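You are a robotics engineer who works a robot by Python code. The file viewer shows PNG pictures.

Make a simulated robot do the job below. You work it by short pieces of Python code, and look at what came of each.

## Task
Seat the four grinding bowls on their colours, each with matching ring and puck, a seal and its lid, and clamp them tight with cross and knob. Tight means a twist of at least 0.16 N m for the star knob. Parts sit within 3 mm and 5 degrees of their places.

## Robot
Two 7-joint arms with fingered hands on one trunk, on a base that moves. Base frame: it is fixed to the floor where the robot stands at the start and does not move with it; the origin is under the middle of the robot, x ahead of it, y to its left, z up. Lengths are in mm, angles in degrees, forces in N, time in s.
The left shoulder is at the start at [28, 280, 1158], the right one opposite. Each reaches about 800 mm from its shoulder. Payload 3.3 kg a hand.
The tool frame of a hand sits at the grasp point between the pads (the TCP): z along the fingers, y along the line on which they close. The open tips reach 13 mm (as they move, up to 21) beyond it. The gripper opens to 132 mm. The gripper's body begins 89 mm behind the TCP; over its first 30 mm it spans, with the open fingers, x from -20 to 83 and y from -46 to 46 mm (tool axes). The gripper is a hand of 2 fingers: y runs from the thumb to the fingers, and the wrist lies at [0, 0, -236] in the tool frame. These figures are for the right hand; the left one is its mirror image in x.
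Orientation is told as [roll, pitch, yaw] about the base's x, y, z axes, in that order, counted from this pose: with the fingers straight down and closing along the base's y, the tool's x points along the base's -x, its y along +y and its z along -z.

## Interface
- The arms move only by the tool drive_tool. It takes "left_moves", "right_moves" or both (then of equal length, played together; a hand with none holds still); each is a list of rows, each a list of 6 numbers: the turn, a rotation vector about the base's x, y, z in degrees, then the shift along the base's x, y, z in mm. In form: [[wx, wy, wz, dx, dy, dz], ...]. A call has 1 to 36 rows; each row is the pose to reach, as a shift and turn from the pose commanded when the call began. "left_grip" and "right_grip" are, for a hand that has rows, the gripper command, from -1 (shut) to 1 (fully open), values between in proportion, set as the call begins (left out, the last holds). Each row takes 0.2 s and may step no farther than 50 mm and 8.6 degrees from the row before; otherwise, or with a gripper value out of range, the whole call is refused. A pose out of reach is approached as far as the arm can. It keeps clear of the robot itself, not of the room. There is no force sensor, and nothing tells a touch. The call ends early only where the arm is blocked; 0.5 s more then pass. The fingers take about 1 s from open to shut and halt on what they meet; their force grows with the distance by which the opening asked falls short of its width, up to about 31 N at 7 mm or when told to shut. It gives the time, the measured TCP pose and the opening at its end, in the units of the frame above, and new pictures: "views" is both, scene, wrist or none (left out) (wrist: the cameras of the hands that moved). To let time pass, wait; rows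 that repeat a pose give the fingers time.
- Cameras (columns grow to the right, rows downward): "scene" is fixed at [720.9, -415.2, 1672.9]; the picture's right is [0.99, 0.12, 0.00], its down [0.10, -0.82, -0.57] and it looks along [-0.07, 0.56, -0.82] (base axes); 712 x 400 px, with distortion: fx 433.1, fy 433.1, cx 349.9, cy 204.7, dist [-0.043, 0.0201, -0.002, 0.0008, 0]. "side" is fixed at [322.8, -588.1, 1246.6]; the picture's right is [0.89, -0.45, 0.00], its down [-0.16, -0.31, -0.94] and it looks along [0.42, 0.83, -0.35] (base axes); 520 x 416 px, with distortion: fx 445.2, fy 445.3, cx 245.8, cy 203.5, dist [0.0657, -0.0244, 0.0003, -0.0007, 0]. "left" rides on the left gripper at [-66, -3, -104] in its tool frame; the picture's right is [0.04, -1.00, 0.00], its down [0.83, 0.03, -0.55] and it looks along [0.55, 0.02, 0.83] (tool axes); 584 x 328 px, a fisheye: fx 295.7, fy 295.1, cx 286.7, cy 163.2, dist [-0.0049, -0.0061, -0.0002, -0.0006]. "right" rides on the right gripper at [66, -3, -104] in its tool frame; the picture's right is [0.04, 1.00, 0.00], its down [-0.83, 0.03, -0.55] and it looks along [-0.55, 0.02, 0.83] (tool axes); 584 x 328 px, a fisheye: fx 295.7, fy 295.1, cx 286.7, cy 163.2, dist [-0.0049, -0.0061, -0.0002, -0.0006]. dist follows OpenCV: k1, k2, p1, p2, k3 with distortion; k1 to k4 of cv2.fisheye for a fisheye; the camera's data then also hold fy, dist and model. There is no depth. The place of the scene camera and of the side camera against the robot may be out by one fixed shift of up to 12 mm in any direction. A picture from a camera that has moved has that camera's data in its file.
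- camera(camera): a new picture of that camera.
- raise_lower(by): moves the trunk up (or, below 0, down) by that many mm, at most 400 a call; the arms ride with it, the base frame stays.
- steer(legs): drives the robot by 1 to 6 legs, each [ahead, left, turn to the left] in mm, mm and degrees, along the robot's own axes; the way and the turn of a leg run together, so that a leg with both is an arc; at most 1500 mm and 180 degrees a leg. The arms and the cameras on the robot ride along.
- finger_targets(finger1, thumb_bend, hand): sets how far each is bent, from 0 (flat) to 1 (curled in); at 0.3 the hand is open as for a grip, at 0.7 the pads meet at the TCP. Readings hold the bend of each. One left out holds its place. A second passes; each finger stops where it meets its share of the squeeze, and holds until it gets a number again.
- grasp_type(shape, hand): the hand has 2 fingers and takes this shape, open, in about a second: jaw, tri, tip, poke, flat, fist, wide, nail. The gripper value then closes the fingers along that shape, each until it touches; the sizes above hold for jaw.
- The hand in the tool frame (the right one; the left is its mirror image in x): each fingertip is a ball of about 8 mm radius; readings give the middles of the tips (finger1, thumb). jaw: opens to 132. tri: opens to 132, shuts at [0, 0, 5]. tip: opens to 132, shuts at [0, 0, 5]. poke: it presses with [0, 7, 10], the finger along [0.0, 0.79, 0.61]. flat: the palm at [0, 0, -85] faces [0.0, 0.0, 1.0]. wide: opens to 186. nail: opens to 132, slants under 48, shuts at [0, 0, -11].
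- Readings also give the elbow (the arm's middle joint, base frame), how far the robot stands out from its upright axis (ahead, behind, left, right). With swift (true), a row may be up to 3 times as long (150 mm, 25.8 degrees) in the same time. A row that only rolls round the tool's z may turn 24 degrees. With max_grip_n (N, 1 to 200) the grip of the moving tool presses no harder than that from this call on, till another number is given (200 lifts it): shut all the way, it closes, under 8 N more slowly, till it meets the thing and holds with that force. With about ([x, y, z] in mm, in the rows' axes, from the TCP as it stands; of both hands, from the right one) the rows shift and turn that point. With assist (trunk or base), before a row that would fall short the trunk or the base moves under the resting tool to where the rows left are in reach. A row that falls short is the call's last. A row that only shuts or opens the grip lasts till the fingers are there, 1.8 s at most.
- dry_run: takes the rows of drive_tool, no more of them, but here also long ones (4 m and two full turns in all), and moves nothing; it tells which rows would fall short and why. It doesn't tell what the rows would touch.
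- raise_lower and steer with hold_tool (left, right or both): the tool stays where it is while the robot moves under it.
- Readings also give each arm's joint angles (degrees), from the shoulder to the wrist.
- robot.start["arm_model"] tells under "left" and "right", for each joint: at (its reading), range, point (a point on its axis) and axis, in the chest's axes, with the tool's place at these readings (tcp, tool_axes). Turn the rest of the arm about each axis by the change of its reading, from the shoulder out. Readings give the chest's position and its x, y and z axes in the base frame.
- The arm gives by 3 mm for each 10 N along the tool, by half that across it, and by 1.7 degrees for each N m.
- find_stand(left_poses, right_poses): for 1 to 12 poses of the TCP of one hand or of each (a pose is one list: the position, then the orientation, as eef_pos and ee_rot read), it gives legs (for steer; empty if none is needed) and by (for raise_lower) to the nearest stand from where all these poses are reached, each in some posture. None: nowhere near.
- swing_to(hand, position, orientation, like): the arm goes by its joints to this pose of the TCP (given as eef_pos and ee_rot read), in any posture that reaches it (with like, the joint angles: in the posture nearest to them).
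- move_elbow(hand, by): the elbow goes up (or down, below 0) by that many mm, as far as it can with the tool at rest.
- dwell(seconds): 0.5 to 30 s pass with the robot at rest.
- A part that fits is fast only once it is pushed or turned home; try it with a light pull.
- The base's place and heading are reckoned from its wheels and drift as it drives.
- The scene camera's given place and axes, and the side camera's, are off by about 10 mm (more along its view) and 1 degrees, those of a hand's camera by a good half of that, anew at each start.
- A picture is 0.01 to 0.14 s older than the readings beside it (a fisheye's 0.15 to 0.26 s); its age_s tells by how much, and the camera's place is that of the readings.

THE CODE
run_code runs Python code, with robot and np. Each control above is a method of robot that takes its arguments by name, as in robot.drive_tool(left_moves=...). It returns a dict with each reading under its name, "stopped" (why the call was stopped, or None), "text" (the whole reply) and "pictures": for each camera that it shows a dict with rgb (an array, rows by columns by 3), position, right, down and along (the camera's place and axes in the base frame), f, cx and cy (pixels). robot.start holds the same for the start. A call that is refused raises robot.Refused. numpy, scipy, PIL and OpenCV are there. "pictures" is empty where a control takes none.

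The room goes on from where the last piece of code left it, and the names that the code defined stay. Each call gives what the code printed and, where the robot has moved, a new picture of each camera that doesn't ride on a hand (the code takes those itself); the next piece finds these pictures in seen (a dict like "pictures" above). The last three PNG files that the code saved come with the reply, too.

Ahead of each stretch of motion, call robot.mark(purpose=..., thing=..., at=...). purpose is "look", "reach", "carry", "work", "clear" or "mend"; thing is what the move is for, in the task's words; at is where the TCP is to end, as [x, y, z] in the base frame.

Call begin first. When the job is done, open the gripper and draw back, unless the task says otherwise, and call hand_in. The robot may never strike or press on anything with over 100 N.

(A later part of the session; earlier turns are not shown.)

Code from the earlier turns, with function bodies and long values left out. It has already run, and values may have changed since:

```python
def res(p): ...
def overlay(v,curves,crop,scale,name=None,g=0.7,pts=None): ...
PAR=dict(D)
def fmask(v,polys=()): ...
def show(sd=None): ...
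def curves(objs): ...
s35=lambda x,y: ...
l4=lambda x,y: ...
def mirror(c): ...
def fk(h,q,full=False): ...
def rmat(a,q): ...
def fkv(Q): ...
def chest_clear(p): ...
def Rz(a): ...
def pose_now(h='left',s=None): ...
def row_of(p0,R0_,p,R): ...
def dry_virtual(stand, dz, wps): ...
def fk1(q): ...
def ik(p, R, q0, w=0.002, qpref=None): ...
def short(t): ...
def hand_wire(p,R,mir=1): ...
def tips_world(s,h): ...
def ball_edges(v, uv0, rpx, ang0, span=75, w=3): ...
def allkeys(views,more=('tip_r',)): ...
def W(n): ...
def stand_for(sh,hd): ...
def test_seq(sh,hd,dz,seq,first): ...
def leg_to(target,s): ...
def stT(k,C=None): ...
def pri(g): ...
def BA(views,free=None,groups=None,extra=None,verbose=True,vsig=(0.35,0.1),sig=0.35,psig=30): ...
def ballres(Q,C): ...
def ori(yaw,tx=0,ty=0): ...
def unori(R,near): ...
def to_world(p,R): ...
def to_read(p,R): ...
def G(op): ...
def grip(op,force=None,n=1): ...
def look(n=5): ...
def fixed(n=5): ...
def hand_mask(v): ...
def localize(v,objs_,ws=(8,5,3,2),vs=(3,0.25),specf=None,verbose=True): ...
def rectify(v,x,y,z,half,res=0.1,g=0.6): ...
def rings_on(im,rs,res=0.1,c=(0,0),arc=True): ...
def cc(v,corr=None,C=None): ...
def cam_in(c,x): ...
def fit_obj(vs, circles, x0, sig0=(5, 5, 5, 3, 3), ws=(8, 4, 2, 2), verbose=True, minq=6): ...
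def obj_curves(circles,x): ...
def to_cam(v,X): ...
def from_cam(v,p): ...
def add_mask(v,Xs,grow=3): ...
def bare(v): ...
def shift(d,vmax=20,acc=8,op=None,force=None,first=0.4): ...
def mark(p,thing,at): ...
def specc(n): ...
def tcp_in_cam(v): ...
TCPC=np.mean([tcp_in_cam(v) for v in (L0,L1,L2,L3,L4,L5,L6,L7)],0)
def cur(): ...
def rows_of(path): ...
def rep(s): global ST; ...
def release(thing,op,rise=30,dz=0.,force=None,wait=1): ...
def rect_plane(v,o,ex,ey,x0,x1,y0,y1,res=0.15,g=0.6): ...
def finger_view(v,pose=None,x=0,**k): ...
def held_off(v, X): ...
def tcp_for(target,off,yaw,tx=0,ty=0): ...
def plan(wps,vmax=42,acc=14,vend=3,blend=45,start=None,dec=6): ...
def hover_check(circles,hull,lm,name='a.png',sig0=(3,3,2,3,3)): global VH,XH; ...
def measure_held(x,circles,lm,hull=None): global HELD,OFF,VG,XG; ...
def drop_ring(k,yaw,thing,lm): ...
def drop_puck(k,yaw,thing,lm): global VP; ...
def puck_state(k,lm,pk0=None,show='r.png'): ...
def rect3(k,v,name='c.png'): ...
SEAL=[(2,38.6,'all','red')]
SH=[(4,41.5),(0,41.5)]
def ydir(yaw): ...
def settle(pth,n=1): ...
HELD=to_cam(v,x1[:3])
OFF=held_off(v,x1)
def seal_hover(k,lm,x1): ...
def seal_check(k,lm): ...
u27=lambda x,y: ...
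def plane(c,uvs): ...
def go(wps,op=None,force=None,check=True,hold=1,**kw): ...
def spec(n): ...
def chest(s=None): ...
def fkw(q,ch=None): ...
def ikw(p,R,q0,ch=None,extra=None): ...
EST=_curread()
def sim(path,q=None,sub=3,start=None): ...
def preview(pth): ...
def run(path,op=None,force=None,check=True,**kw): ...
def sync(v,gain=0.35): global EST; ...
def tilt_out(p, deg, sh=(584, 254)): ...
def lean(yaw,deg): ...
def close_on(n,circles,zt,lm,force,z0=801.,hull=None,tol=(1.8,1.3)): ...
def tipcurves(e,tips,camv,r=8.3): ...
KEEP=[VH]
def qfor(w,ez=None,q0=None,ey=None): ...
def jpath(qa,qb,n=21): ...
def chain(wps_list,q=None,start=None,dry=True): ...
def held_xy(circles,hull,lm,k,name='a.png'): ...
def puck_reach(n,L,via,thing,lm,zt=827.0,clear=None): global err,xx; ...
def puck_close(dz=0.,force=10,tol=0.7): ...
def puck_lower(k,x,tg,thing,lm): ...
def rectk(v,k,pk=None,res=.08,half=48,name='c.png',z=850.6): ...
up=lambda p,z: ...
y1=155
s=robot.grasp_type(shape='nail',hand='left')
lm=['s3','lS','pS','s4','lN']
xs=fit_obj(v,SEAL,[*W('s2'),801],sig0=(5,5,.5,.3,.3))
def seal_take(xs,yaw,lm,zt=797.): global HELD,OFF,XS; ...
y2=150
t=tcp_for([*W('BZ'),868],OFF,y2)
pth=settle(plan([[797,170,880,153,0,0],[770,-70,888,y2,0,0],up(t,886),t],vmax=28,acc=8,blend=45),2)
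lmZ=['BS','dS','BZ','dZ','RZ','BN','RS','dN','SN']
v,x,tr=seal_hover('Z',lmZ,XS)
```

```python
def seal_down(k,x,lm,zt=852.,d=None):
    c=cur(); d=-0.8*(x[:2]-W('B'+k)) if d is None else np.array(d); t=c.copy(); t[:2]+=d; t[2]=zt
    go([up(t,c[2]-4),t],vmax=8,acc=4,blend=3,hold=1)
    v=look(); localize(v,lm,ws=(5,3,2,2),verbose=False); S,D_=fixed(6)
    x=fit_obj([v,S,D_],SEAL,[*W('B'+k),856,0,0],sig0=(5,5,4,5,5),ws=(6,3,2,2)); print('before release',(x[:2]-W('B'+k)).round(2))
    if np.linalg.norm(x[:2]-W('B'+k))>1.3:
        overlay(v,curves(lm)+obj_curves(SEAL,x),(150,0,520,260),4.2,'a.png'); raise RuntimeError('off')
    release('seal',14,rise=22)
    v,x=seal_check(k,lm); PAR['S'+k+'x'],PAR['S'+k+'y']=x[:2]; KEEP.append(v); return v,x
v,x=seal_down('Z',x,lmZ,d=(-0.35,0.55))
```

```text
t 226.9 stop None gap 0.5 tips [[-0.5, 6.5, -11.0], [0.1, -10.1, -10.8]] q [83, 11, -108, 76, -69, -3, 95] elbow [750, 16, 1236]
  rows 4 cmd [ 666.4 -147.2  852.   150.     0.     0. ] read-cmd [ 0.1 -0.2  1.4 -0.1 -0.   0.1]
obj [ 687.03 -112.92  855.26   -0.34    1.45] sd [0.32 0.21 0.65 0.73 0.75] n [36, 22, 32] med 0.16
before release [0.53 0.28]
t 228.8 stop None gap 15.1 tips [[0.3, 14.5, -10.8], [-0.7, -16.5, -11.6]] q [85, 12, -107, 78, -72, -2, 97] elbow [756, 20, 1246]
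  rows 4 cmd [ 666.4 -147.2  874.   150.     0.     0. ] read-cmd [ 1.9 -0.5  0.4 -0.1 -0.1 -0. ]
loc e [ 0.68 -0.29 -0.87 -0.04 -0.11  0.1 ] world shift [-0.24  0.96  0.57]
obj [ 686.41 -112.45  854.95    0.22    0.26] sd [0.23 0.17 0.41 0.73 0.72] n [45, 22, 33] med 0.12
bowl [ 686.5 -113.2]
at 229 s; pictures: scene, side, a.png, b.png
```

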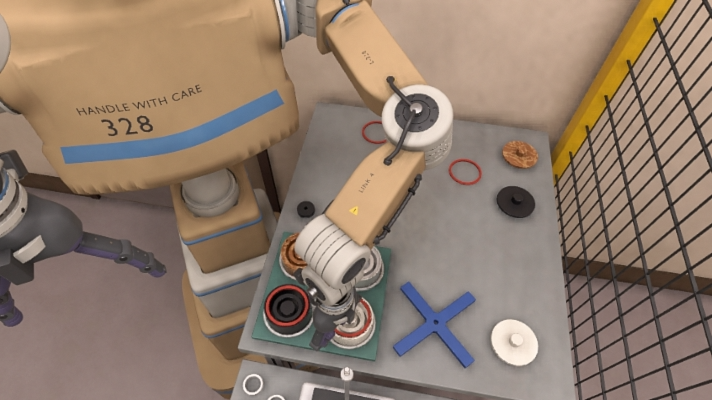

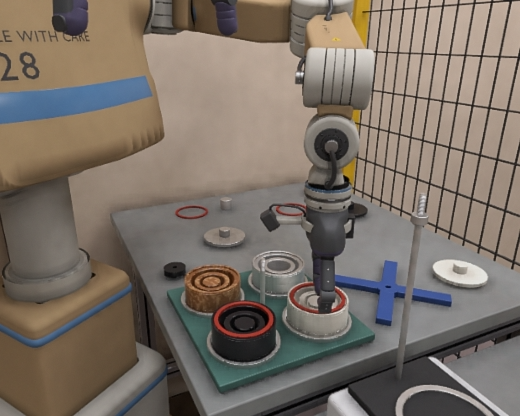

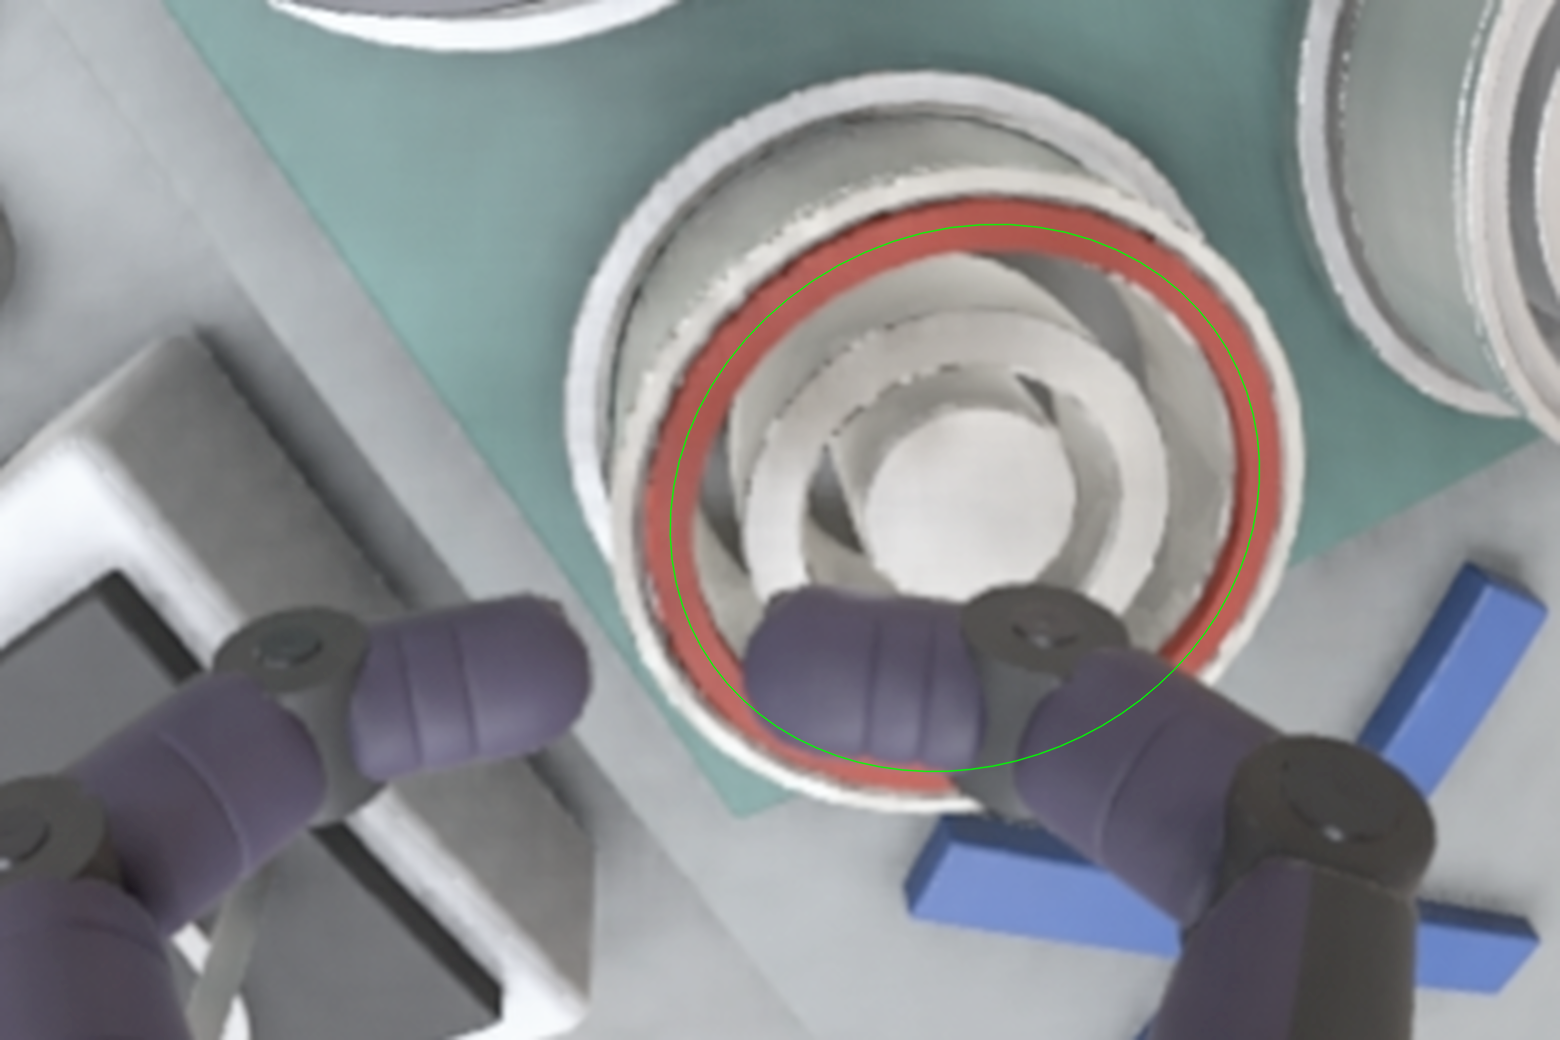

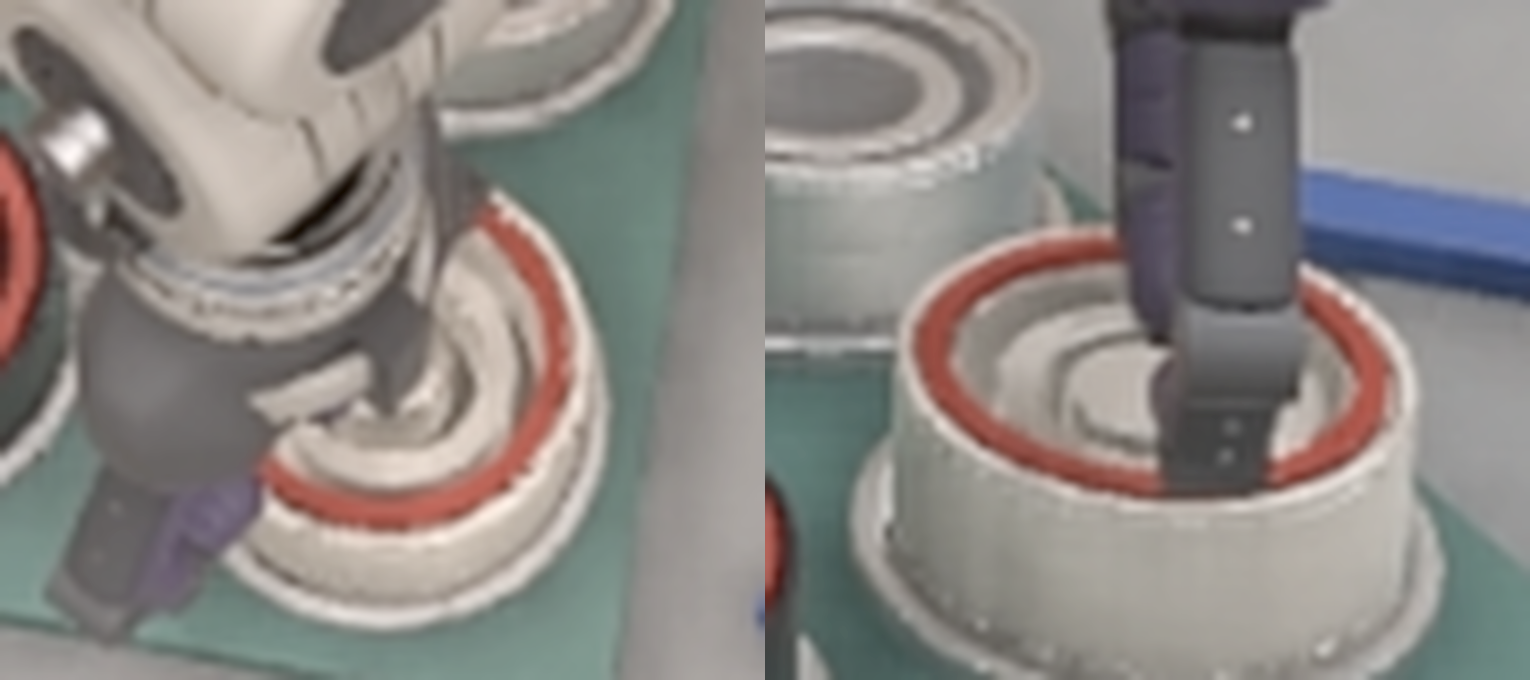

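```python
y1=138; t=np.r_[W('s3')+38.5*ydir(y1),797,y1,0,0]; c=cur()
mark('reach','seal',t)
pth=settle(plan([[705,-135,890,150,0,0],[790,-20,885,146,0,0],up(t,845),up(t,806)],blend=40),1); preview(pth)
run(pth,op=16,force=20)
lm=['lS','pS','s4','lN','lA']
v=look(); localize(v,lm+['s3'],ws=(8,5,3,2)); tr=sync(v); xs=fit_obj(v,SEAL,[*W('s3'),801],sig0=(5,5,.5,.3,.3)); e=xs[:2]+38.5*ydir(y1)-tr[:2]; print(e.round(1))
overlay(v,curves(lm)+obj_curves(SEAL,xs),(0,0,584,328),2.2,'a.png');
if np.linalg.norm(e)<3: seal_take(xs,y1,lm,zt=796.5)
```

```text
elbow y max 429.0 end q [80, 96, -129, 100, -41, -6, 18] elbow [ 827.  411. 1268.] err 0.0 | ok
t 233.5 stop None gap 16.2 tips [[-0.1, 15.5, -10.6], [0.3, -16.9, -11.7]] q [76, 95, -126, 100, -39, -7, 19] elbow [828, 403, 1270]
  rows 19 cmd [899.4 298.1 806.  138.    0.    0. ] read-cmd [ 1.3 -0.2  0.  -0.1 -0.1 -0.1]
loc e [ 0.14 -0.02 -0.14  0.1  -0.03 -0.19] world shift [0.03 0.17 0.1 ]
cam-est [ 0.4 -0.5 -0.5] read-est [ 1.3 -0.2  0. ]
obj [925.13 326.71 801.01   0.02   0.03] sd [0.17 0.12 0.3  0.28 0.27] n [44] med 0.06
[-0.4  0.5]
t 234.4 stop None gap 16.2 tips [[-0.1, 15.5, -10.6], [0.3, -16.9, -11.7]] q [74, 94, -128, 98, -36, -6, 19] elbow [834, 400, 1266]
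  rows 3 cmd [899.4 298.1 796.5 138.    0.    0. ] read-cmd [ 0.6 -0.6  0.6 -0.1 -0.1 -0.1]
t 235.8 stop None gap 0.0 tips [[-0.2, 5.9, -11.4], [-0.2, -10.0, -11.7]] q [75, 94, -128, 99, -36, -6, 19] elbow [834, 400, 1266]
t 237.0 stop None gap 0.0 tips [[-0.2, 5.9, -11.4], [-0.2, -10.0, -11.7]] q [77, 100, -120, 104, -47, -8, 18] elbow [820, 424, 1275]
  rows 4 cmd [899.4 298.1 829.  138.    0.    0. ] read-cmd [ 0.  -1.7 -0.2 -0.1 -0.1 -0.1]
loc e [ 0.33  1.18  1.08 -0.    0.01 -0.03] world shift [ 1.36 -0.87 -0.25]
obj [927.95 323.78 830.52  -1.22   1.27] sd [0.87 0.28 2.08 1.96 0.96] n [35] med 0.09
x0 [925.8 325.  828.   -5.2   4.7] OFF [  1.5 -39.5  -2. ]
at 237 s; pictures: scene, side, a.png, g.png
```

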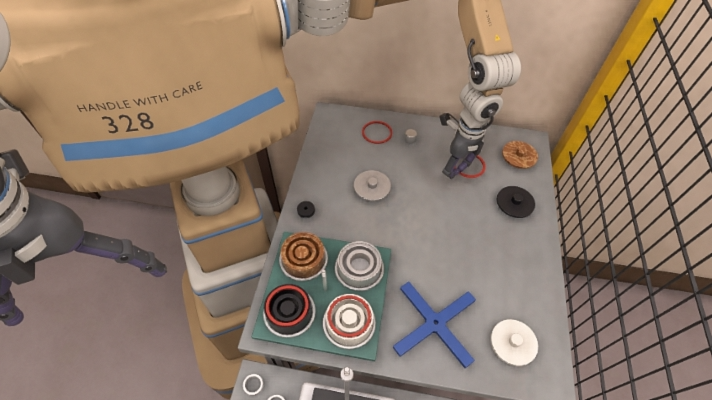

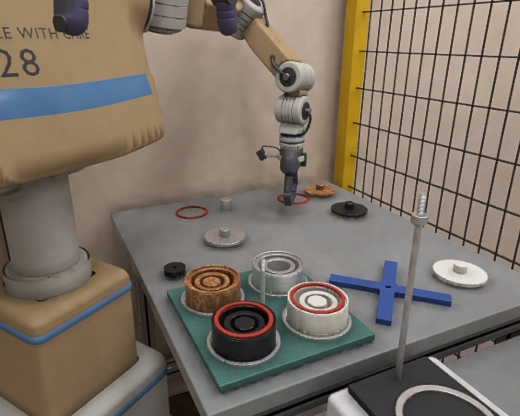

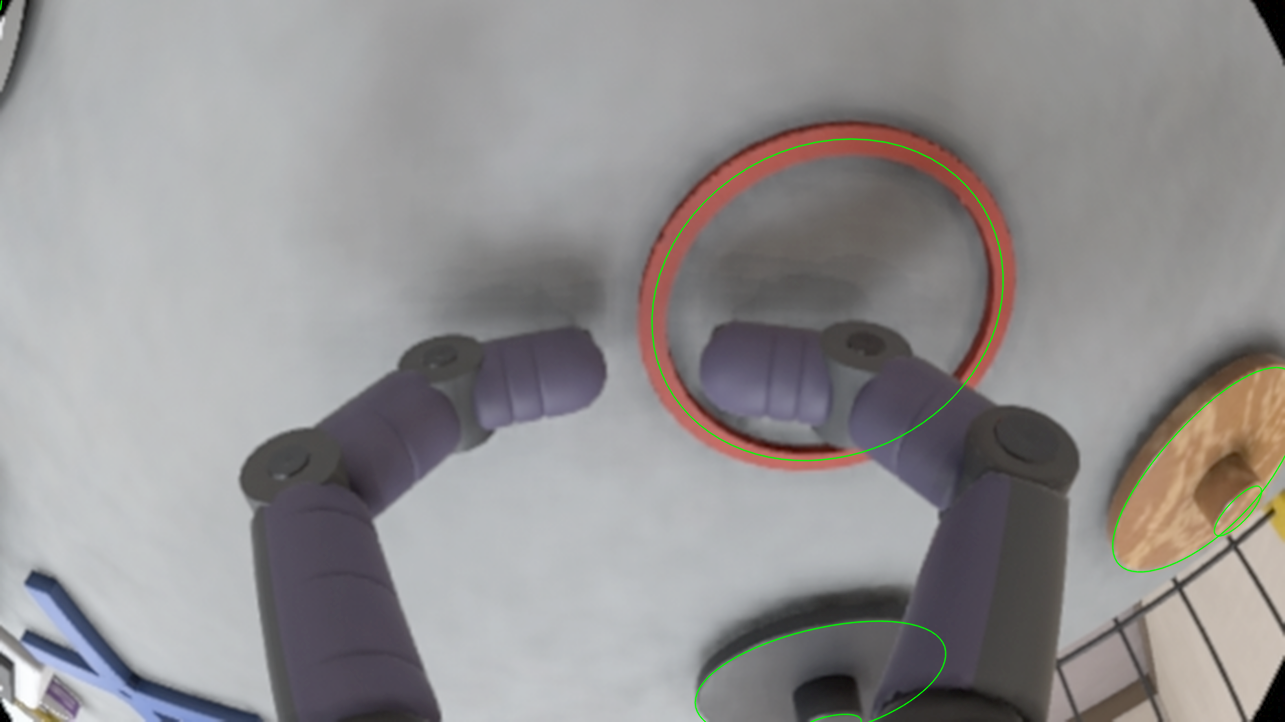

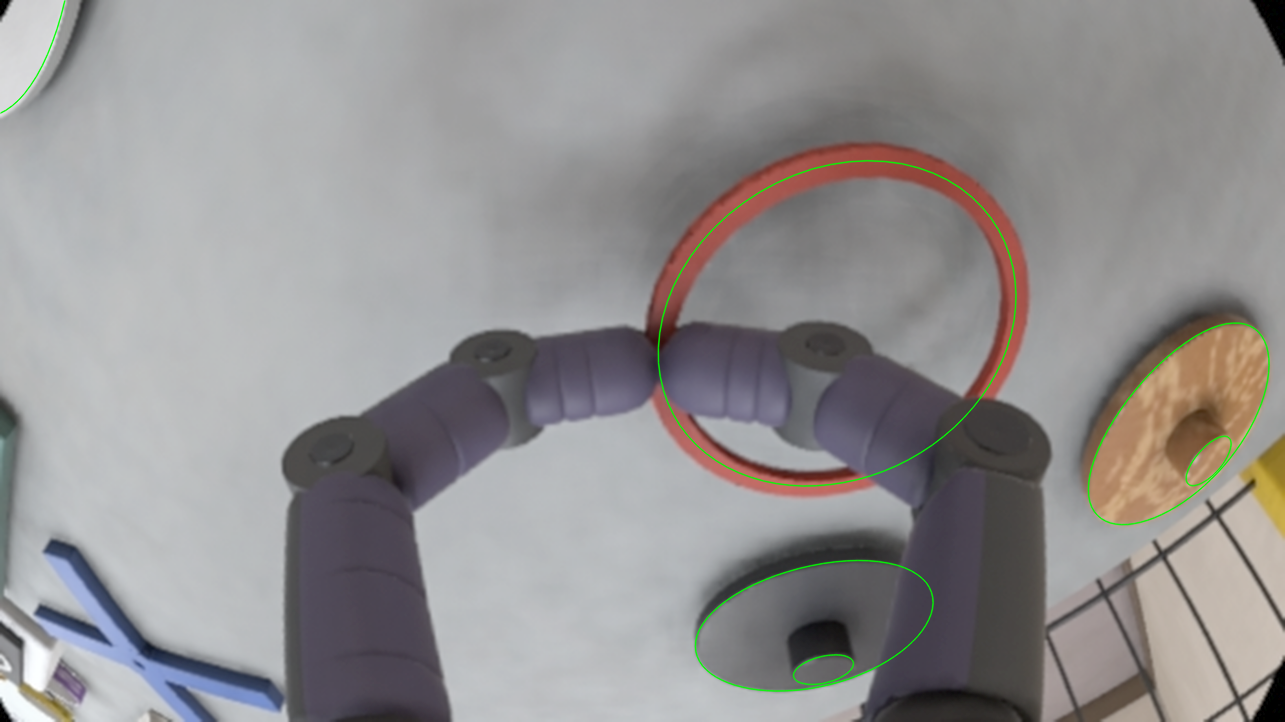

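```python
y2=112; t=tcp_for([*W('BA'),869],OFF,y2); c=cur(); print(t)
mark('carry','seal',up(t,852))
pth=settle(plan([[860,220,860,134,0,0],[745,70,884,125,0,0],[630,25,884,116,0,0],up(t,882),t],vmax=28,acc=8,blend=45),2); preview(pth); run(pth)
lmA=['BS','dS','BA','dA','RA','BZ','SZ','BN','RS','dN','SN']
v,x,tr=seal_hover('A',lmA,XS); print('seal-bowl',(x[:2]-W('BA')).round(2)); KEEP.append(v)
```

```text
[530.8062621    1.75912268 867.03920264 112.           0.           0.        ]
elbow y max 423.0 end q [79, 4, -109, 120, -79, -20, 108] elbow [ 720.    6. 1218.] err 0.0 | ok
t 242.5 stop None gap 0.0 tips [[-0.5, 7.3, -9.8], [0.3, -9.2, -11.1]] q [86, 2, -116, 122, -70, -18, 110] elbow [714, -3, 1246]
  rows 24 cmd [530.8   1.8 867.  112.    0.    0. ] read-cmd [ 0.7 -0.9  1.4 -0.  -0.1  0. ]
loc e [ 1.04  0.23  0.87 -0.    0.01  0.18] world shift [ 1.21 -0.29 -0.6 ]
cam-est [ 1.3 -1.2  1. ] read-est [ 0.7 -0.9  1.4]
pred [569.2  14.1 869.9  -1.2   1.3]
obj [568.96  13.65 870.5    1.61  -0.51] sd [1.28 0.31 2.78 2.06 1.88] n [31] med 0.1
obj [568.92  13.68 870.59   1.56  -0.42] sd [0.28 0.19 0.44 0.76 0.57] n [32, 24, 29] med 0.15
seal-bowl [ 0.92 -1.52]
at 243 s; pictures: scene, side, a.png, b.png
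```

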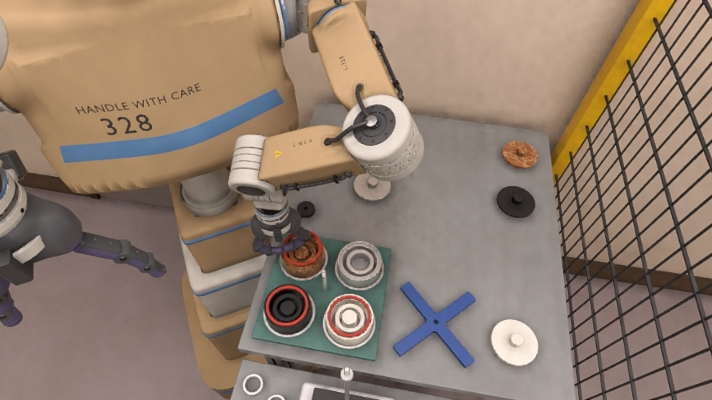

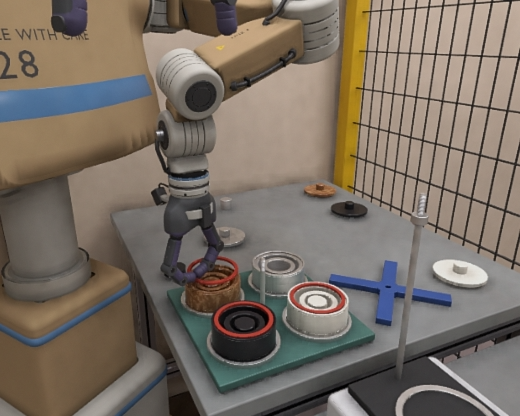

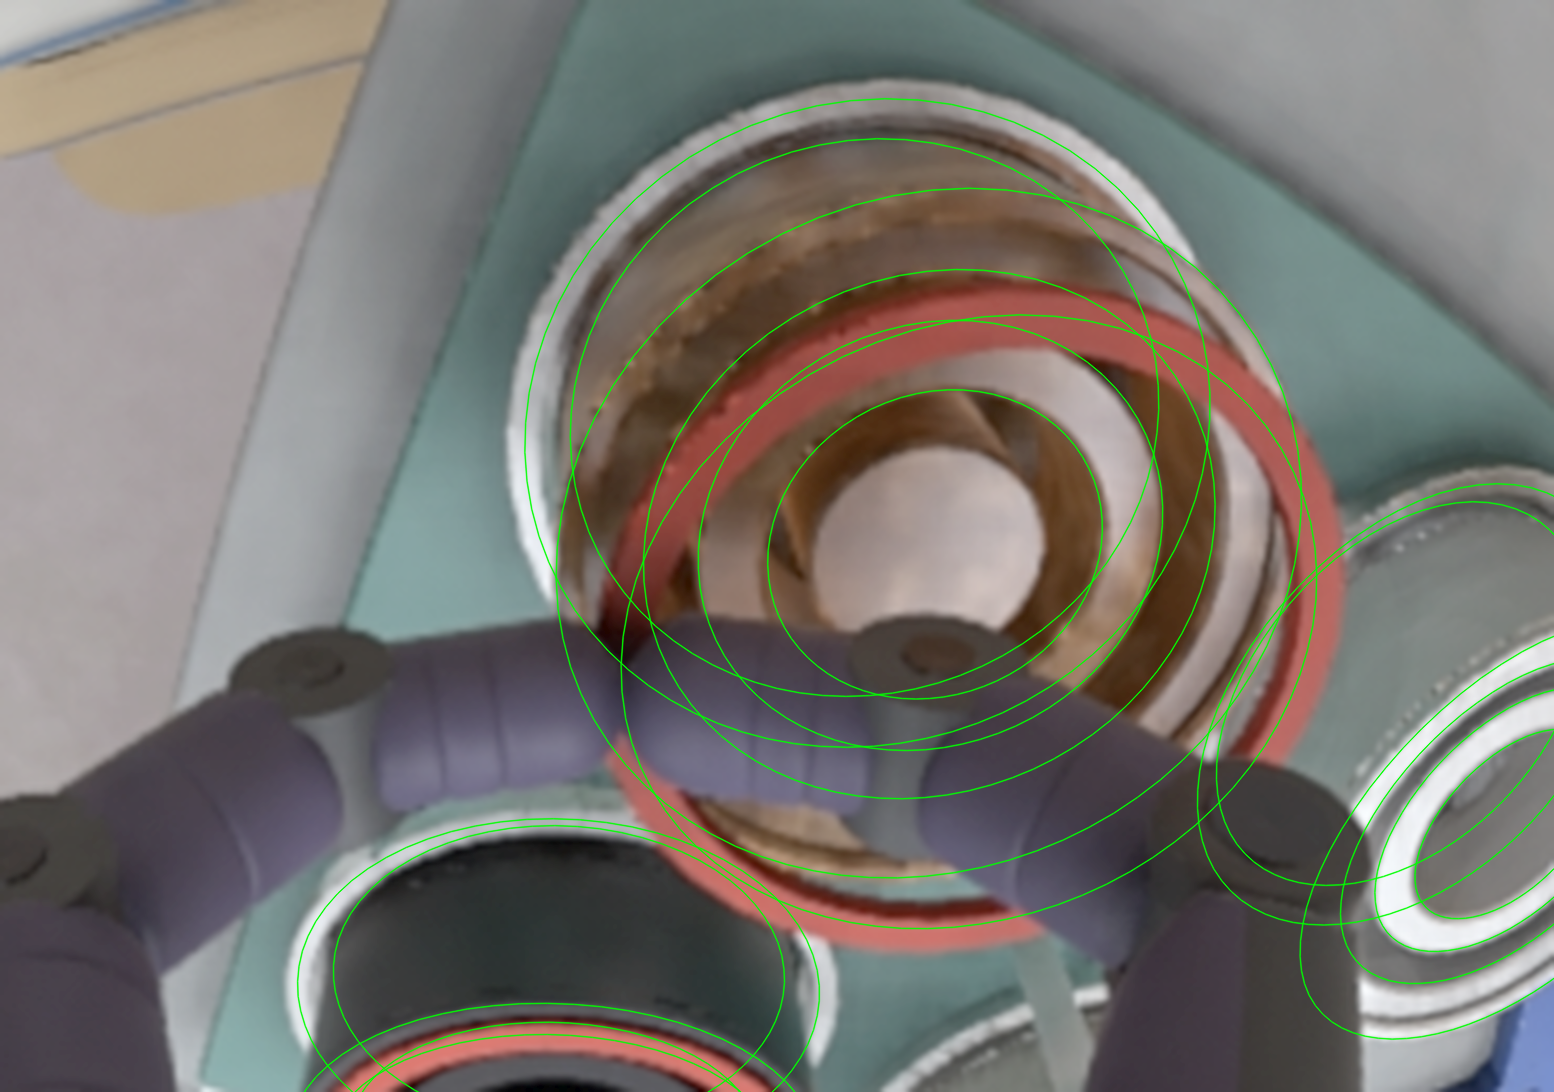

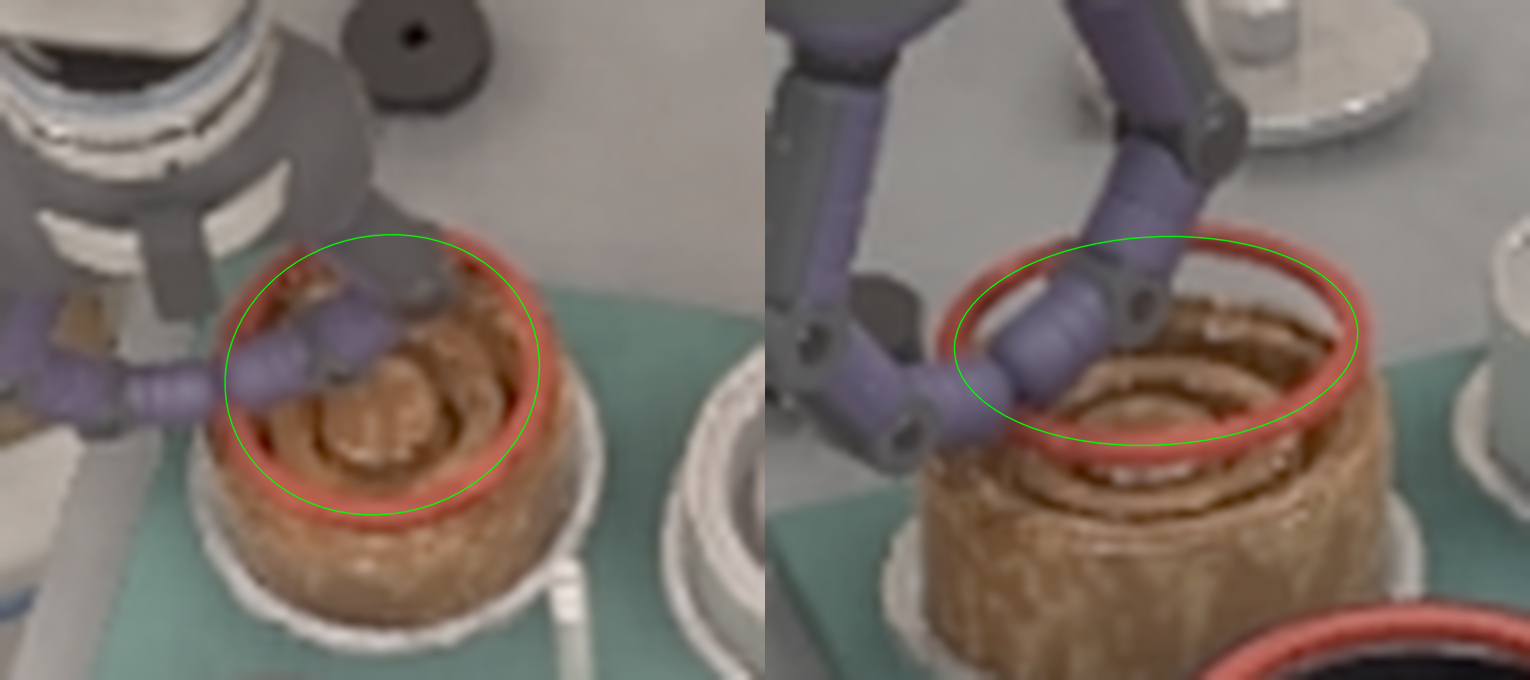

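```python
v,x=seal_down('A',x,lmA,d=(-0.8,1.25))
```

```text
t 243.4 stop None gap 0.0 tips [[0.0, 6.0, -10.7], [0.3, -9.2, -11.1]] q [83, 2, -118, 120, -69, -20, 108] elbow [711, -5, 1238]
  rows 4 cmd [530.4   2.6 852.  112.    0.    0. ] read-cmd [ 0.8 -0.9  1.  -0.  -0.1  0. ]
obj [564.62  12.78 856.43  -0.38   0.08] sd [0.41 0.21 0.63 1.   0.76] n [32, 18, 25] med 0.44
before release [-3.38 -2.42]
Traceback (most recent call last):
  File "code107", line 1, in <module>
    v,x=seal_down('A',x,lmA,d=(-0.8,1.25))
        ~~~~~~~~~^^^^^^^^^^^^^^^^^^^^^^^^^
  File "code104", line 7, in seal_down
    overlay(v,curves(lm)+obj_curves(SEAL,x),(150,0,520,260),4.2,'a.png'); raise RuntimeError('off')
                                                                          ^^^^^^^^^^^^^^^^^^^^^^^^^
RuntimeError: off
at 243 s; pictures: scene, side, a.png
```

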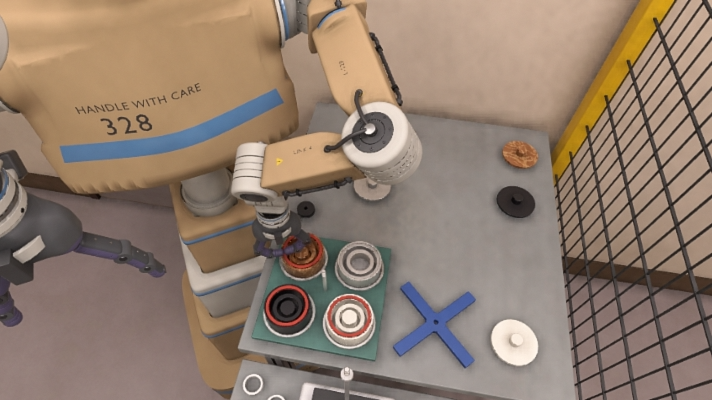

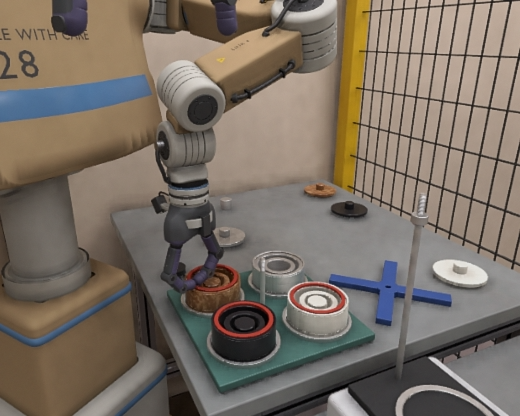

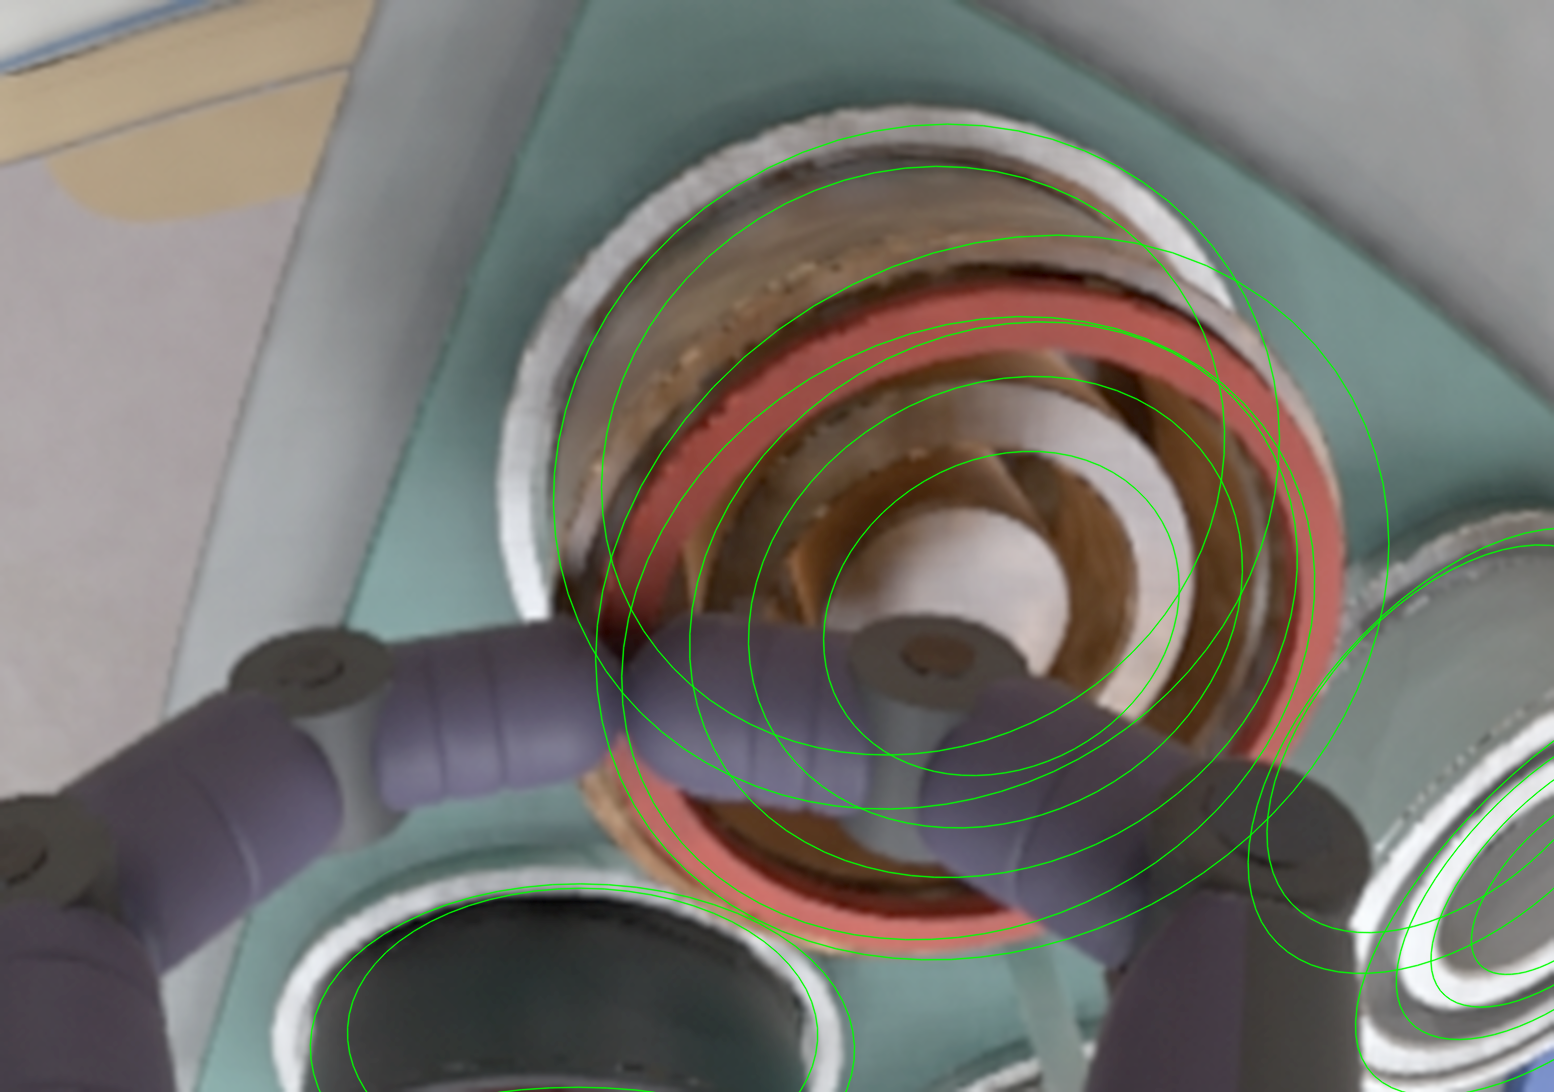

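```python
v=look(); add_mask(v,obj_curves(SH,np.r_[from_cam(dict(v),HELD),0,0]),grow=4); localize(v,['BS','dS','dA','BN','RS','dN','SN','BZ','SZ'],ws=(4,3,2,2),vs=(1.5,.2)); S,D_=fixed(6); print(from_cam(v,TCPC))
x=fit_obj([S,D_],SEAL,[*W('BA'),856,0,0],sig0=(5,5,4,5,5),ws=(4,3,2,2))
x=fit_obj([bare(v),S,D_],SEAL,x,sig0=(5,5,4,5,5),ws=(4,3,2,2)); print((x[:2]-W('BA')).round(2))
overlay(v,curves(lmA)+obj_curves(SEAL,x),(150,0,520,260),4.2,'a.png');
```

```text
loc e [ 0.34  1.47  0.4   0.12  0.1  -0.1 ] world shift [ 0.81 -1.25  0.49]
[530.11854049  -1.18263177 852.23492984]
obj [567.89  16.25 854.78  -0.08   0.27] sd [0.58 1.03 0.92 1.1  1.33] n [24, 25] med 0.08
obj [567.84  16.32 854.61  -0.17   0.9 ] sd [0.49 1.01 0.82 1.11 0.91] n [9, 23, 25] med 0.18
[-0.16  1.12]
at 243 s; pictures: a.png
```

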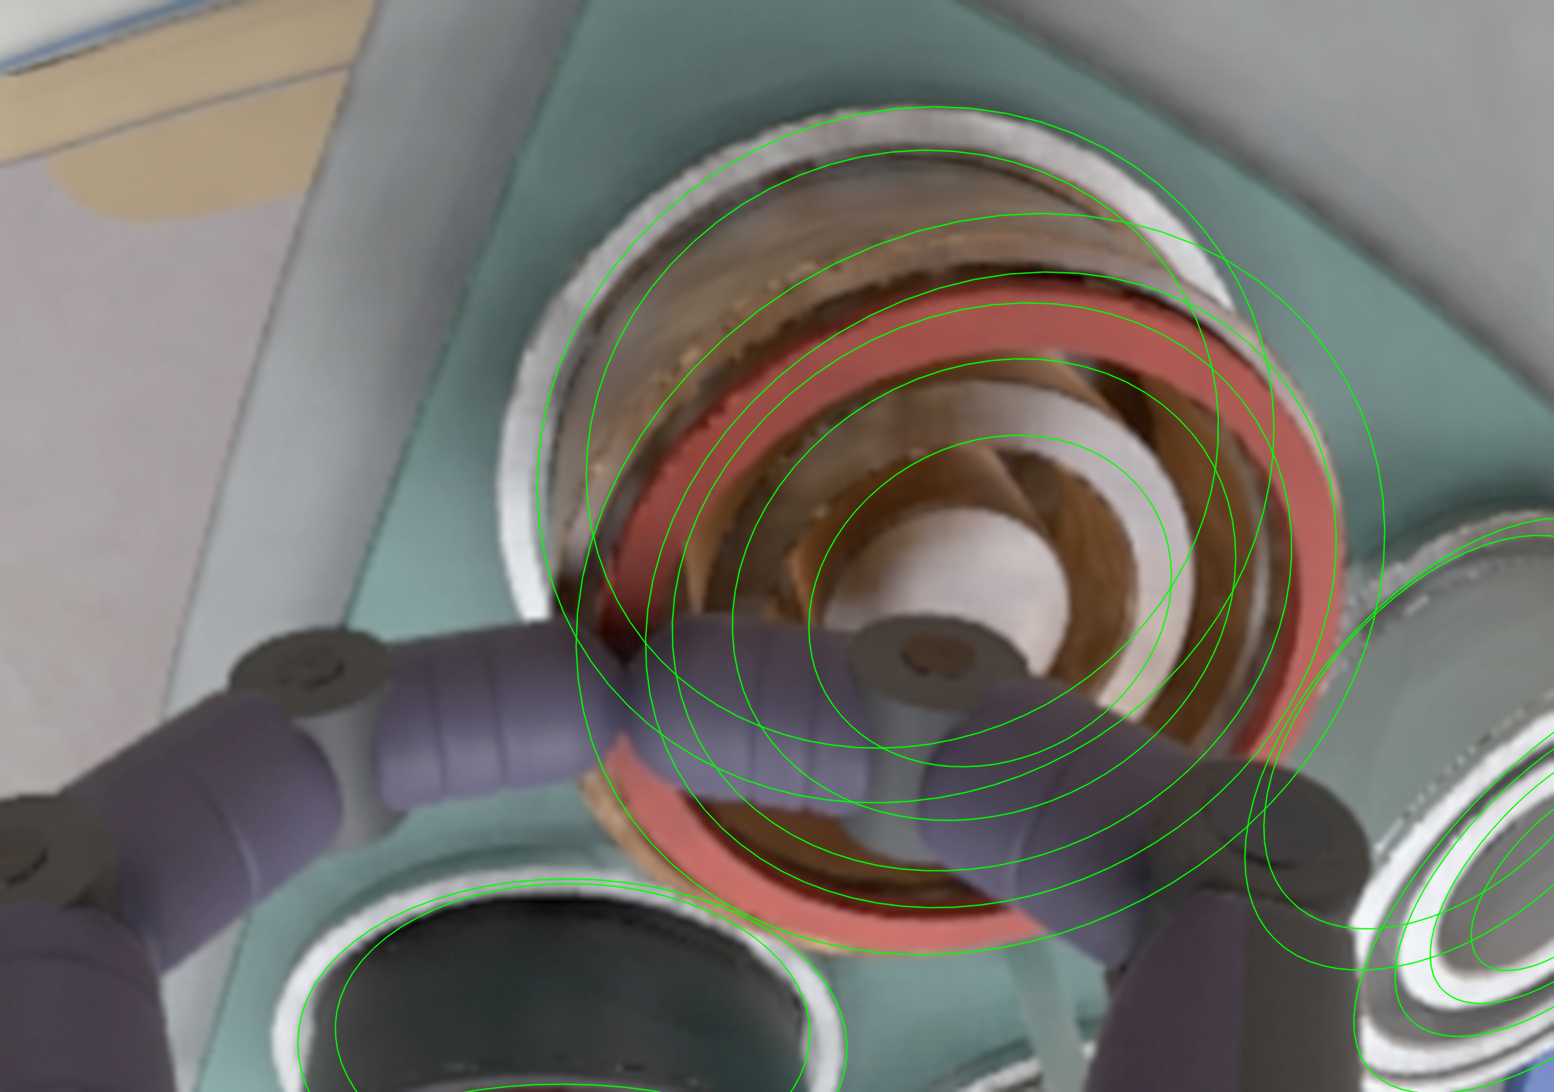

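```python
release('seal',14,rise=22)
v,x=seal_check('A',lmA); PAR['SAx'],PAR['SAy']=x[:2]; KEEP.append(v)
```

```text
t 245.2 stop None gap 14.3 tips [[0.2, 14.8, -10.9], [0.1, -14.6, -11.4]] q [86, 2, -116, 124, -71, -18, 112] elbow [712, -7, 1252]
  rows 4 cmd [530.4   2.6 874.  112.    0.    0. ] read-cmd [-0.  -0.1 -0.6 -0.  -0.1  0. ]
loc e [ 0.85 -2.42  2.12  0.05  0.02 -0.03] world shift [ 0.52  1.07 -3.1 ]
obj [568.53  15.24 855.59   0.33   1.29] sd [0.29 0.22 0.52 0.93 0.67] n [41, 23, 22] med 0.31
bowl [568.   15.2]
at 245 s; pictures: scene, side, a.png, b.png
```

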